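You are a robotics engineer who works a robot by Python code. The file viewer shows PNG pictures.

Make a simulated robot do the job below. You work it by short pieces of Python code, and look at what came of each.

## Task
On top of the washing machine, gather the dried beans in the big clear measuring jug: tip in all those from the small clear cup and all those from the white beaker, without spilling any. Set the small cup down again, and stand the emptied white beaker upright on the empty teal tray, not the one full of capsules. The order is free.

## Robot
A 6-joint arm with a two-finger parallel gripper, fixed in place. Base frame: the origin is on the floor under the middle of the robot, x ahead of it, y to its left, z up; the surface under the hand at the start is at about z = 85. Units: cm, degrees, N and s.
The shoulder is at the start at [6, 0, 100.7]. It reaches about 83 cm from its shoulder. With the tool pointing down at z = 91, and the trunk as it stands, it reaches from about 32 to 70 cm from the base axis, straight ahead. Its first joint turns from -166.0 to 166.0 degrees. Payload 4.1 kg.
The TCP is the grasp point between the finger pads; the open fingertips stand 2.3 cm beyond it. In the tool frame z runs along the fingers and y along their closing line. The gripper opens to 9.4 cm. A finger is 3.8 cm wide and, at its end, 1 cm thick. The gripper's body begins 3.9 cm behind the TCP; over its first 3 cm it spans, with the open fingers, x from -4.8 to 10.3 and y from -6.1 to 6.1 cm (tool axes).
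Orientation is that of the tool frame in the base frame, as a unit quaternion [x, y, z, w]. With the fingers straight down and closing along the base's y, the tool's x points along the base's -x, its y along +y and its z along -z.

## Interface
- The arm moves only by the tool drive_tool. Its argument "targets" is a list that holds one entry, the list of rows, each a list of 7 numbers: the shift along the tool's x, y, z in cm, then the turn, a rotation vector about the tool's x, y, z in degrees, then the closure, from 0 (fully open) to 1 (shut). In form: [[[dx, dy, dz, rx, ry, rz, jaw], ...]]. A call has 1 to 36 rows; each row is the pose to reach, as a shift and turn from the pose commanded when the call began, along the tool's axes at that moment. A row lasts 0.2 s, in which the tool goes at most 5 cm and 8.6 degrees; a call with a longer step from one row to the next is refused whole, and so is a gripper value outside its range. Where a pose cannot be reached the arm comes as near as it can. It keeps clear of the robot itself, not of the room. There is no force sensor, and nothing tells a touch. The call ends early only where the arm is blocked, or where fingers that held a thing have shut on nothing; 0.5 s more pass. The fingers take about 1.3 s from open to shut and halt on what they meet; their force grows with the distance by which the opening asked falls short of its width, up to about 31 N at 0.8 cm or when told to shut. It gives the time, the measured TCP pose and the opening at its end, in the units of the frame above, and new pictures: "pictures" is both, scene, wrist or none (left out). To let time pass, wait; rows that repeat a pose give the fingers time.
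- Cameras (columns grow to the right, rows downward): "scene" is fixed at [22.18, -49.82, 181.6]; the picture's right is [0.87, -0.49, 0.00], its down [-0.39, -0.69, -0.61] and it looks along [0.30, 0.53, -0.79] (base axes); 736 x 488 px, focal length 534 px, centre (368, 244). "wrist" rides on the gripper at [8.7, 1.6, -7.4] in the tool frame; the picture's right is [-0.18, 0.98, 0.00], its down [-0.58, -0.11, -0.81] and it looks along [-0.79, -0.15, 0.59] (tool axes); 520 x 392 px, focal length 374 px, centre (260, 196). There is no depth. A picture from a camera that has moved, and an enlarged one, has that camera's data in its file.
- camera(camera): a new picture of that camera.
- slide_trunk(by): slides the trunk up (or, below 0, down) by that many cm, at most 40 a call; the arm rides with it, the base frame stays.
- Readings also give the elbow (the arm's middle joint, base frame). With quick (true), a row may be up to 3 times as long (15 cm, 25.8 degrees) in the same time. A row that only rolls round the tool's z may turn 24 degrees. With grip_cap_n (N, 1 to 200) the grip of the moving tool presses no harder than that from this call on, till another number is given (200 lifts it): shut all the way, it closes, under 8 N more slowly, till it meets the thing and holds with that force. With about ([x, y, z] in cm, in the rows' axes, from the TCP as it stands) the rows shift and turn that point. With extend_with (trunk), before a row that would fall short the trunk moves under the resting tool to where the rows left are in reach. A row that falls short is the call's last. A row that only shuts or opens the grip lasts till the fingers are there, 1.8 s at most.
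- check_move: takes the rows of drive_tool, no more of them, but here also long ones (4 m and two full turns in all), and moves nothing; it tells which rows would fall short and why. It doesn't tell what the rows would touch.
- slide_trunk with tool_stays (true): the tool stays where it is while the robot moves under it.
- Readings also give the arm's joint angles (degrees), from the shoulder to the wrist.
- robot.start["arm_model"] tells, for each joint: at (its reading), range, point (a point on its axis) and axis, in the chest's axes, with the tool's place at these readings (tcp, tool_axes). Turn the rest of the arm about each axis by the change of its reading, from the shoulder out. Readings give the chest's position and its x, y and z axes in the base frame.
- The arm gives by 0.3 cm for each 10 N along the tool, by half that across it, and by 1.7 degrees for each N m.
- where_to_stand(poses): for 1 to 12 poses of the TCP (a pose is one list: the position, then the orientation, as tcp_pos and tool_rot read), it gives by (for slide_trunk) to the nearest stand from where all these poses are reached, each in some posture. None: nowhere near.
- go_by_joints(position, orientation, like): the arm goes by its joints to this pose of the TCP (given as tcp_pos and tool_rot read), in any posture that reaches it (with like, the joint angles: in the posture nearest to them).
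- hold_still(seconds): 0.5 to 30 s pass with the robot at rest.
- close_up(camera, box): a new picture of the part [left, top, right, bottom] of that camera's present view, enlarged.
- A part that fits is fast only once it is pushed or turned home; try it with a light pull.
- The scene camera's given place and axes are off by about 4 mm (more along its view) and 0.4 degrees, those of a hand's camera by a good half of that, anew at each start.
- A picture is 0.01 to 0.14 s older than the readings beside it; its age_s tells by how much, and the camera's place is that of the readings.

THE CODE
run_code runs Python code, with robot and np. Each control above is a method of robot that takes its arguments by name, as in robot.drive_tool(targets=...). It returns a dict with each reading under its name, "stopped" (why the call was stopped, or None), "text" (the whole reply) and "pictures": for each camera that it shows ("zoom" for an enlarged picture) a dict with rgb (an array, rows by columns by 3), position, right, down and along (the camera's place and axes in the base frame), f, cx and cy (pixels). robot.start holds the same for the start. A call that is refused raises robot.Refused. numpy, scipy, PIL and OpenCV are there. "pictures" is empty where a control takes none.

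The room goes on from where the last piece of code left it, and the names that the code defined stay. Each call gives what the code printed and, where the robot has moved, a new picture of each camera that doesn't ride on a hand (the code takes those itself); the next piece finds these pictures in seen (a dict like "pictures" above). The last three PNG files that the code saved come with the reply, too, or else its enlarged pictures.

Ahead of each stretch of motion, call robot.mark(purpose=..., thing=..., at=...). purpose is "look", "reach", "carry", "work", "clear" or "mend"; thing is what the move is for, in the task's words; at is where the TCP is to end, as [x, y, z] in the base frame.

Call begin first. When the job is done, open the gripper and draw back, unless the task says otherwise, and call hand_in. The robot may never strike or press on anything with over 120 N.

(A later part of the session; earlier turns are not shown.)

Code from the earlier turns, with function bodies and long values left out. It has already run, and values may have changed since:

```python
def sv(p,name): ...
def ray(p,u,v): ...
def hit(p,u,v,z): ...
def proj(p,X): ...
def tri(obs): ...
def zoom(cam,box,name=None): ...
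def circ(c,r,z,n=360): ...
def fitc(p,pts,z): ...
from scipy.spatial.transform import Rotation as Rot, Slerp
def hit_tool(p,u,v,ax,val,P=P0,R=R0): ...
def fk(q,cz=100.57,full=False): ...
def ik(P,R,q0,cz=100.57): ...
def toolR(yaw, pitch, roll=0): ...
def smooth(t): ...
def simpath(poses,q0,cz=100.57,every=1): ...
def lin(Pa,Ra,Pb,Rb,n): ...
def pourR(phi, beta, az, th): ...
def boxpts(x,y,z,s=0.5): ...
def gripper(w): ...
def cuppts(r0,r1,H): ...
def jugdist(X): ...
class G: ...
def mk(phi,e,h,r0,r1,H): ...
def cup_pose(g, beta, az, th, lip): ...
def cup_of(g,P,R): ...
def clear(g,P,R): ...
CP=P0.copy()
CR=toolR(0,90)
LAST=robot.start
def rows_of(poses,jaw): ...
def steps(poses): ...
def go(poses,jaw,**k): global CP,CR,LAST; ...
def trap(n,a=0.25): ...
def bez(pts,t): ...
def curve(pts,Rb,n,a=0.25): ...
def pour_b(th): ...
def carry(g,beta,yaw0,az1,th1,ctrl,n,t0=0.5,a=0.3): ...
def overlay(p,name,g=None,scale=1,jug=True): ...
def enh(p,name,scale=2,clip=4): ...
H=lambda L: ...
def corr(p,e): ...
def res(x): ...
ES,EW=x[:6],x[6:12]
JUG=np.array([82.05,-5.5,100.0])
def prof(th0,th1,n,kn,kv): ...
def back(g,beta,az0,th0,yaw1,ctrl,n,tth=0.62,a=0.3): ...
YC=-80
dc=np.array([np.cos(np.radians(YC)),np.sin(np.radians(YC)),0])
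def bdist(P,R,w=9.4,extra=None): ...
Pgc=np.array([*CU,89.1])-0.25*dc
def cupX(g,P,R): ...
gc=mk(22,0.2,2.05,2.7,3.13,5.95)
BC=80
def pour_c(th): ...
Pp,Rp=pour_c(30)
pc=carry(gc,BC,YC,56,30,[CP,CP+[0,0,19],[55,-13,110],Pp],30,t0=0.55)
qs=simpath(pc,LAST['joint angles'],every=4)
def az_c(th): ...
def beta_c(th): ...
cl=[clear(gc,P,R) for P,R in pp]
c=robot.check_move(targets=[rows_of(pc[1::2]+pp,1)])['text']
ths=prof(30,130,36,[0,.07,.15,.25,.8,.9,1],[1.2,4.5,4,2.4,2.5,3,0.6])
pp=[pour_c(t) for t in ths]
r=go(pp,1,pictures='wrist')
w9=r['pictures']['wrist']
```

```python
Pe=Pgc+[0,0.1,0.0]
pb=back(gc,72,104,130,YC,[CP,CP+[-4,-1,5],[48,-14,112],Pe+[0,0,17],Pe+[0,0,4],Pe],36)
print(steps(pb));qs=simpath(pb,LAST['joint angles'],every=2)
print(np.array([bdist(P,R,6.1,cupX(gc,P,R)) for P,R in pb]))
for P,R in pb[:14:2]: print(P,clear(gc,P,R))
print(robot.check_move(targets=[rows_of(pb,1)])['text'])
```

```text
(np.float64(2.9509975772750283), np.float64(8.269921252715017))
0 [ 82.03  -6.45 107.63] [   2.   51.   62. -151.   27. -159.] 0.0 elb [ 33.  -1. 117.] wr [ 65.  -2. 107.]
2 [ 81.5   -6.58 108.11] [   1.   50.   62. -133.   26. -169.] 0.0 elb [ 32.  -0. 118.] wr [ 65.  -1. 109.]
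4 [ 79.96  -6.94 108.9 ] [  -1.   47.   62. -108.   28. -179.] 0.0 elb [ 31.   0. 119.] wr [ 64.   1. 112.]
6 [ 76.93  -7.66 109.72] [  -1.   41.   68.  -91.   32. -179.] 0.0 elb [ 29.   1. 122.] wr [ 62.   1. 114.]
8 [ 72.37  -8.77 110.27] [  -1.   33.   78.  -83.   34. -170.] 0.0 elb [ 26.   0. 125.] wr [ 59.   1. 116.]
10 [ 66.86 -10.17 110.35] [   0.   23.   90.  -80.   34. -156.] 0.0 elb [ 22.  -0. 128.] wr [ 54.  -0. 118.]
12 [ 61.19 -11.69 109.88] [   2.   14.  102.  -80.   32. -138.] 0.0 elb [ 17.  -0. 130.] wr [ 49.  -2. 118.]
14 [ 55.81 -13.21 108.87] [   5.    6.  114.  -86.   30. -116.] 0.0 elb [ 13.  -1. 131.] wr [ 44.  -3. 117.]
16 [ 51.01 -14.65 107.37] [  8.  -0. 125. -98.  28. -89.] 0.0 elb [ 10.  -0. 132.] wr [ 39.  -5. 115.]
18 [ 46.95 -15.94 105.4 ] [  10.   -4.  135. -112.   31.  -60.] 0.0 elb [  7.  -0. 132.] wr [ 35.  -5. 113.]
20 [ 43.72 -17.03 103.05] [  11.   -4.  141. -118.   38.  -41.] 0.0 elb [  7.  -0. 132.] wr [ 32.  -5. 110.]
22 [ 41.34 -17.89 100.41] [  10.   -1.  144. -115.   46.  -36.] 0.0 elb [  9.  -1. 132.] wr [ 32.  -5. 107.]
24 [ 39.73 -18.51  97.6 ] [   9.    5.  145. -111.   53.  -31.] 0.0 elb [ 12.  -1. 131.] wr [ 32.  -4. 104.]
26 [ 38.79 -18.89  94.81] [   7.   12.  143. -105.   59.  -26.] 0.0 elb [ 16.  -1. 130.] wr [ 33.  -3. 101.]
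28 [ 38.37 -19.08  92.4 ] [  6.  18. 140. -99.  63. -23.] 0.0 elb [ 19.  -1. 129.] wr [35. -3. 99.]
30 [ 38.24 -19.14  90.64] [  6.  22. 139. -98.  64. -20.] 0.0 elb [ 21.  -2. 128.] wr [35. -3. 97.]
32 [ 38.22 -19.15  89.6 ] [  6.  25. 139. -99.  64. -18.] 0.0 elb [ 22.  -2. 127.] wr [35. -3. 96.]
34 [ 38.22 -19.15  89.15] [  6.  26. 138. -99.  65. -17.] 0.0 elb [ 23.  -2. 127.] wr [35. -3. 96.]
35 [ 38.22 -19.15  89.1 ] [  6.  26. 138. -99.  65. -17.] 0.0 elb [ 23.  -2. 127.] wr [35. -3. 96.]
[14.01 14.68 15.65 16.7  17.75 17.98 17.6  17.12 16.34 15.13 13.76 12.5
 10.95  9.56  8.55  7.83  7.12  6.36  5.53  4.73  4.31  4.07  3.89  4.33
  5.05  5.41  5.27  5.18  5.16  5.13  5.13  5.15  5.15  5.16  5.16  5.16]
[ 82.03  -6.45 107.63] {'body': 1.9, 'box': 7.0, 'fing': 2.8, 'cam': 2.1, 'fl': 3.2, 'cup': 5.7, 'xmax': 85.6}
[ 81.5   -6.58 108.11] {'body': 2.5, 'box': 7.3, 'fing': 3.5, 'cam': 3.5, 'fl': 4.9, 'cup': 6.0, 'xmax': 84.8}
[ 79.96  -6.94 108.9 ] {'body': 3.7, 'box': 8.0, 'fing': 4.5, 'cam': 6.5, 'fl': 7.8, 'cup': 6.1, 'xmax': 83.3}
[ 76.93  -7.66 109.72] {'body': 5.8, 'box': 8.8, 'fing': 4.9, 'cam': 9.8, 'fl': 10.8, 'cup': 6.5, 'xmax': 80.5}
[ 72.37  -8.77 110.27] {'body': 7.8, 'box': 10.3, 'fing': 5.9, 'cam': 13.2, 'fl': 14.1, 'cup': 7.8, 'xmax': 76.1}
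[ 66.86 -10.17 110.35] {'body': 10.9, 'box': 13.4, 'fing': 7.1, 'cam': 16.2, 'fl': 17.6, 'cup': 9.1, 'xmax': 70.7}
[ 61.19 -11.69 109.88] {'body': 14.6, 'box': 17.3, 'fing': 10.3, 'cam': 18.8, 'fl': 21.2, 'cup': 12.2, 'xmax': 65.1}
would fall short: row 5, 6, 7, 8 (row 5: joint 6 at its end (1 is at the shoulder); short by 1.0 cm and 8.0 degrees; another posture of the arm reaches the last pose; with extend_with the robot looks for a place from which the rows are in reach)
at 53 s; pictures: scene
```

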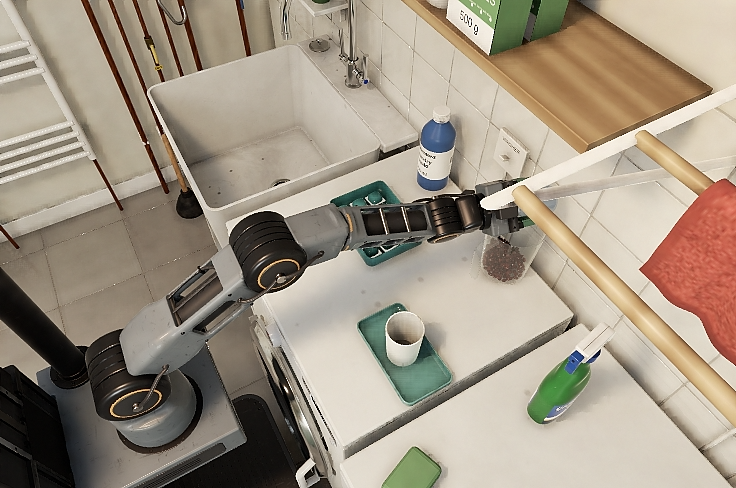

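```python
y0,p0,r0=Rot.from_matrix(CR).as_euler('ZYZ',degrees=True);p0-=90;print(y0,p0,r0)
n=36
def ramp(i0,i1,a=0.25): return np.r_[np.zeros(i0),trap(i1-i0,a),np.ones(n-i1)]
ctrl=[CP,CP+[-4,-1,5],[48,-14,112],Pe+[0,0,17],Pe+[0,0,4],Pe]
pb=[(bez(ctrl,t),toolR(y0+(YC-y0)*a,p0+(22-p0)*b,r0+(180-r0)*c)) for t,a,b,c in zip(trap(n,0.3),ramp(0,28,0.3),ramp(0,22),ramp(0,23))]
st=steps(pb);print(st);qs=simpath(pb,LAST['joint angles'],every=3)
bd=min(bdist(P,R,6.1,cupX(gc,P,R)) for P,R in pb);jd=min(min(clear(gc,P,R).values()) for P,R in pb[:16]);print(bd,jd,qs.min(0),qs.max(0))
c=robot.check_move(targets=[rows_of(pb,1)])['text'];print(c)
if 'every row' in c and bd>2.5 and jd>1.5 and st[1]<8.5 and qs[:,5].min()>18 and qs[:,4].min()>-160:
    robot.mark(purpose='carry',thing='small clear cup back to its place',at=[float(x) for x in Pe])
    r=go(pb,1,pictures='wrist');w10=r['pictures']['wrist'];overlay(w10,'w10.png',None,2,False)
    z10=zoom('scene',[300,340,430,450],'z10.png');z10j=zoom('scene',[400,150,620,330],'z10j.png')
```

```text
-14.11487984169847 -1.220997754384058 46.77894495199656
(np.float64(2.9509975772750283), np.float64(8.597899407458137))
0 [ 82.03  -6.45 107.63] [   2.   51.   62. -152.   27. -158.] 0.0 elb [ 33.  -1. 117.] wr [ 65.  -2. 107.]
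3 [ 80.89  -6.72 108.48] [   1.   48.   65. -140.   27. -156.] 0.0 elb [ 32.  -1. 119.] wr [ 64.  -1. 109.]
6 [ 76.93  -7.66 109.72] [  -0.   40.   74. -123.   32. -148.] 0.0 elb [ 29.   0. 122.] wr [ 61.   0. 111.]
9 [ 69.68  -9.45 110.38] [  -1.   29.   90. -113.   39. -132.] 0.0 elb [ 24.   0. 126.] wr [ 55.   1. 113.]
12 [ 61.19 -11.69 109.88] [  -0.   17.  106. -106.   45. -111.] 0.0 elb [ 19.   0. 129.] wr [ 49.   0. 114.]
15 [ 53.32 -13.94 108.18] [  1.   8. 119. -99.  50. -90.] 0.0 elb [ 14.  -0. 131.] wr [ 43.  -0. 113.]
18 [ 46.95 -15.94 105.4 ] [  2.   4. 128. -94.  54. -66.] 0.0 elb [ 12.  -0. 131.] wr [ 39.  -1. 112.]
21 [ 42.43 -17.49 101.76] [  4.   5. 134. -92.  59. -46.] 0.0 elb [ 12.  -0. 131.] wr [ 37.  -2. 108.]
24 [ 39.73 -18.51  97.6 ] [  5.  10. 137. -92.  62. -35.] 0.0 elb [ 15.  -1. 131.] wr [ 36.  -2. 104.]
27 [ 38.53 -19.01  93.53] [  6.  17. 139. -95.  64. -26.] 0.0 elb [ 19.  -1. 129.] wr [ 36.  -3. 100.]
30 [ 38.24 -19.14  90.64] [  6.  22. 139. -98.  64. -20.] 0.0 elb [ 21.  -2. 128.] wr [35. -3. 97.]
33 [ 38.22 -19.15  89.31] [  6.  25. 139. -99.  65. -17.] 0.0 elb [ 23.  -2. 127.] wr [35. -3. 96.]
35 [ 38.22 -19.15  89.1 ] [  6.  26. 138. -99.  65. -17.] 0.0 elb [ 23.  -2. 127.] wr [35. -3. 96.]
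3.9796339027576946 1.9 [  -0.67    3.54    0.     62.47 -152.11   27.05 -157.67] [  5.84  51.     0.   138.91 -91.55  64.57 -16.93]
every row is in reach
at 53 s; pictures: scene
```

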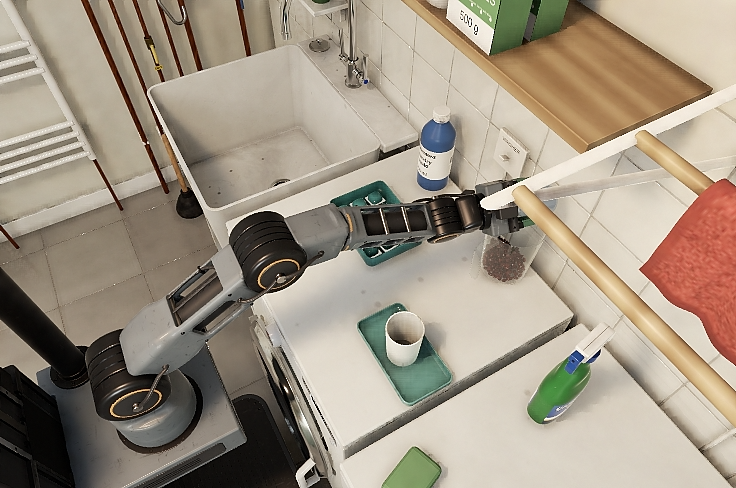

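```python
pb=[(bez(ctrl,t),toolR(y0+(YC-y0)*a,p0+(22-p0)*b,r0+(180-r0)*c)) for t,a,b,c in zip(trap(n,0.3),ramp(0,28,0.3),ramp(0,23),ramp(0,25))]
st=steps(pb);bd=min(bdist(P,R,6.1,cupX(gc,P,R)) for P,R in pb);jd=min(min(clear(gc,P,R).values()) for P,R in pb[:16])
c=robot.check_move(targets=[rows_of(pb,1)])['text'];print(st,bd,jd,c)
if 'every row' in c and bd>2.5 and jd>1.5 and st[1]<8.5:
    robot.mark(purpose='carry',thing='small clear cup back to its place',at=[float(x) for x in Pe])
    r=go(pb,1,pictures='wrist');w10=r['pictures']['wrist'];overlay(w10,'w10.png',None,2,False)
    z10=zoom('scene',[300,340,430,450],'z10.png');z10j=zoom('scene',[400,150,620,330],'z10j.png')
```

```text
(np.float64(2.9509975772750283), np.float64(8.088652852234613)) 3.9796339027576946 1.9 every row is in reach
t: 60.3
tcp_pos: [38.22, -18.97, 89.29]
tool_rot: [0.636, -0.53, 0.43, 0.36]
gripper_width: 6.05
joint angles: [5.6, 25.7, 0.0, 138.6, -99.1, 64.7, -16.9]
elbow: [22.77, -1.51, 127.27]
joints allow a turn about the tool's z of: [190.0, -150.0]
trunk travel left (down, up): [-43.7, 15.3]
chest position: [0.03, 0.01, 100.58]
chest axes: [[1.0, 0.0, 0.0002], [0.0, 1.0, -0.0002], [-0.0002, 0.0002, 1.0]]
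stopped None err [0.   0.18 0.19] [-0.24  0.08  0.31]
at 60 s; pictures: scene, w10.png, z10.png, z10j.png
```

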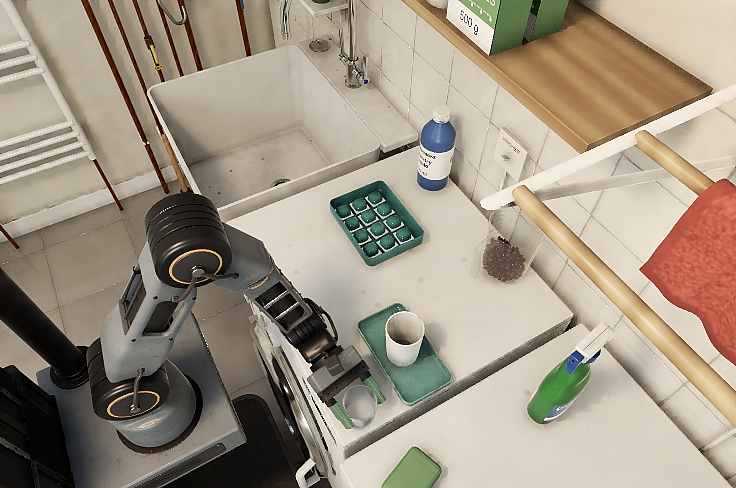

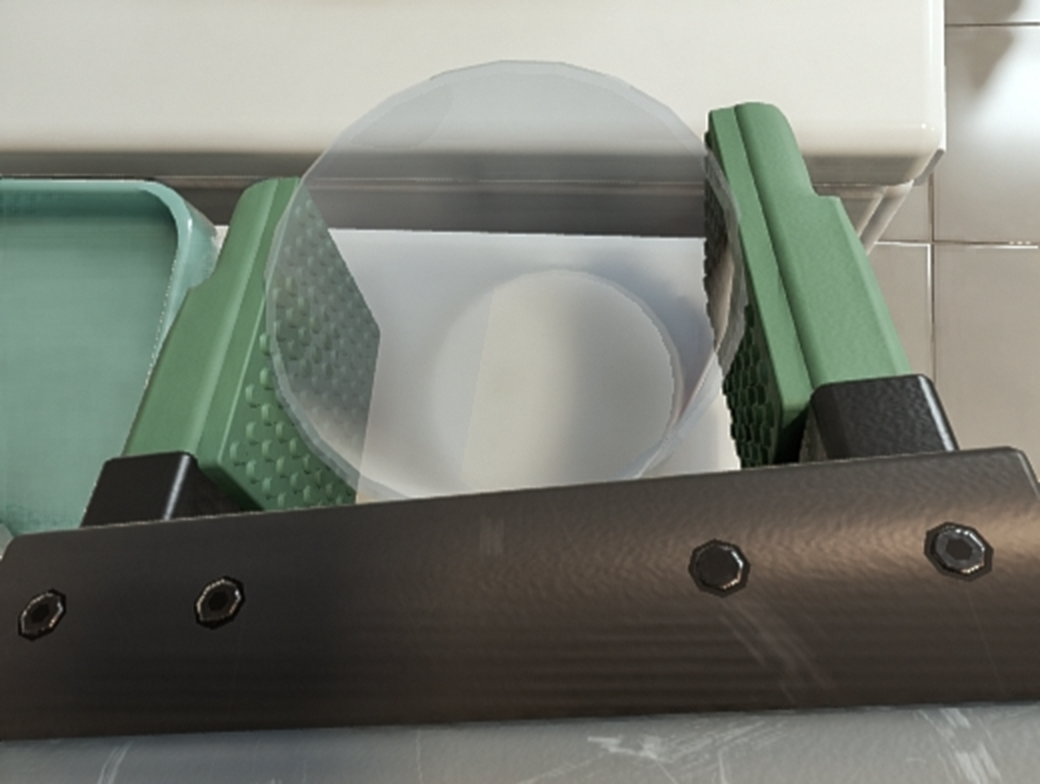

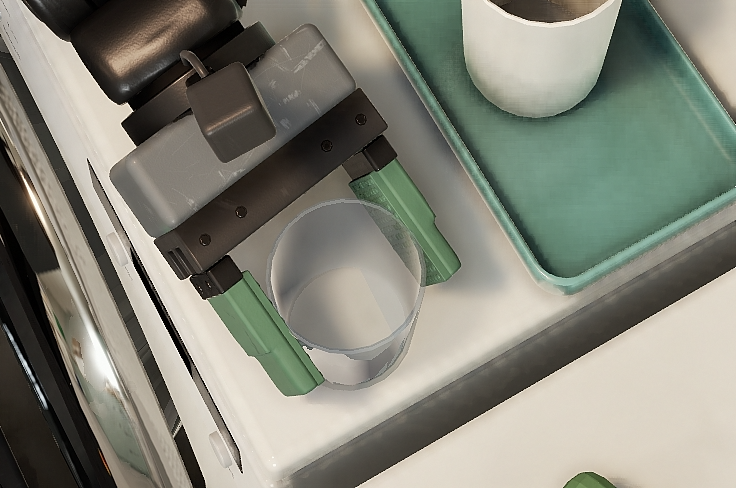

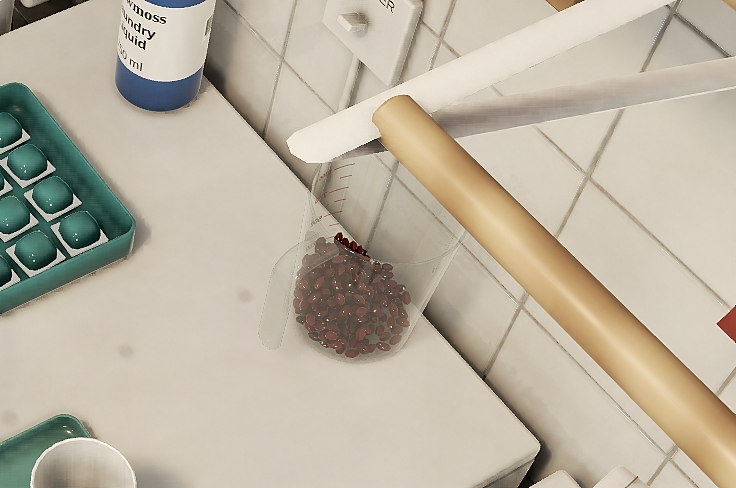

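```python
Pf=CP-12*dc+[1,0,15]
ps=[(CP,CR)]+curve([CP-8*dc+[0,0,3],Pf],CR,10,0.35)
print(steps(ps),min(bdist(P,R) for P,R in ps));c=robot.check_move(targets=[rows_of(ps,0)])['text'];print(c)
if 'every row' in c:
    robot.mark(purpose='clear',thing='small clear cup',at=[float(x) for x in Pf])
    r=go(ps,0,pictures='wrist');sv(r['pictures']['wrist'],'w11.png')
    zoom('scene',[300,285,500,450],'z11.png');zoom('scene',[300,120,630,340],'z12.png')
```

```text
(np.float64(2.8341800122476295), np.float64(1.0437758170941206e-14)) 4.209186193094569
every row is in reach
t: 63.6
tcp_pos: [37.14, -7.48, 104.1]
tool_rot: [0.635, -0.532, 0.428, 0.36]
gripper_width: 9.4
joint angles: [-17.2, -0.8, 0.0, 135.7, -69.2, 79.6, -45.6]
elbow: [9.2, 1.11, 131.82]
joints allow a turn about the tool's z of: [210.0, -120.0]
trunk travel left (down, up): [-43.7, 15.3]
chest position: [0.04, 0.01, 100.57]
chest axes: [[1.0, 0.0, 0.0001], [0.0, 1.0, -0.0001], [-0.0001, 0.0001, 1.0]]
stopped None err [ 0.01 -0.14  0.  ] [-0.07  0.09  0.02]
at 64 s; pictures: scene, w11.png, z11.png, z12.png
```

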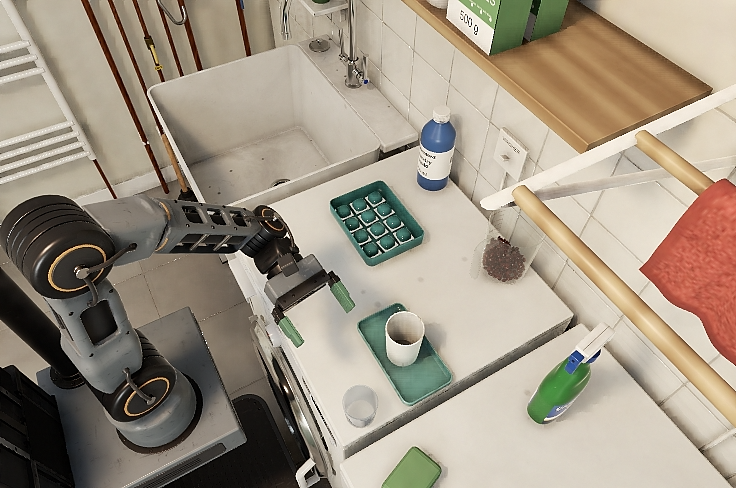

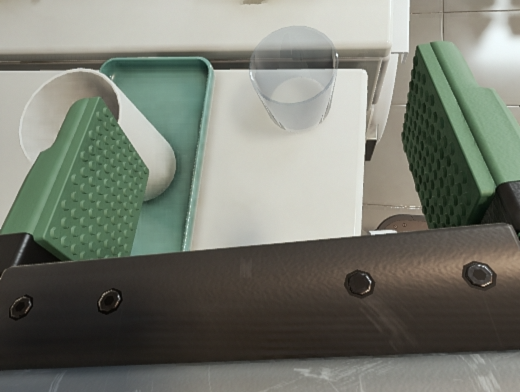

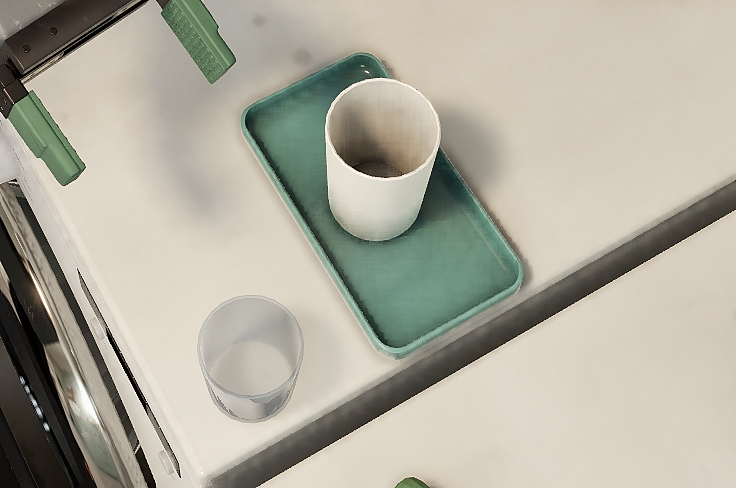

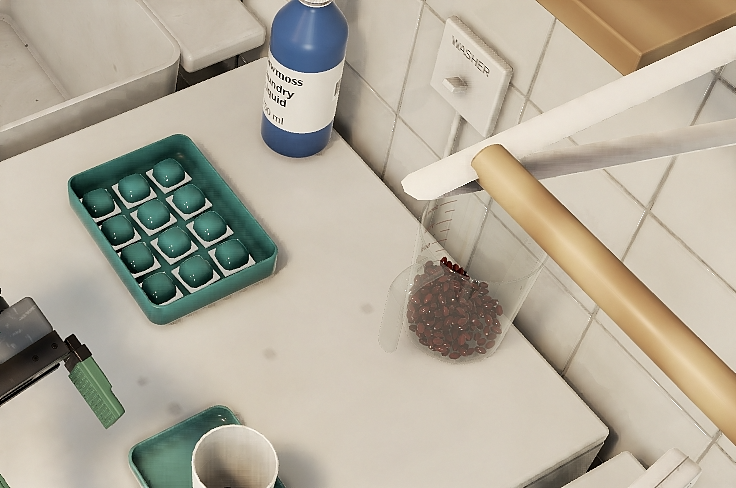

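Request:
hand_in()

```text
Handed in.
```

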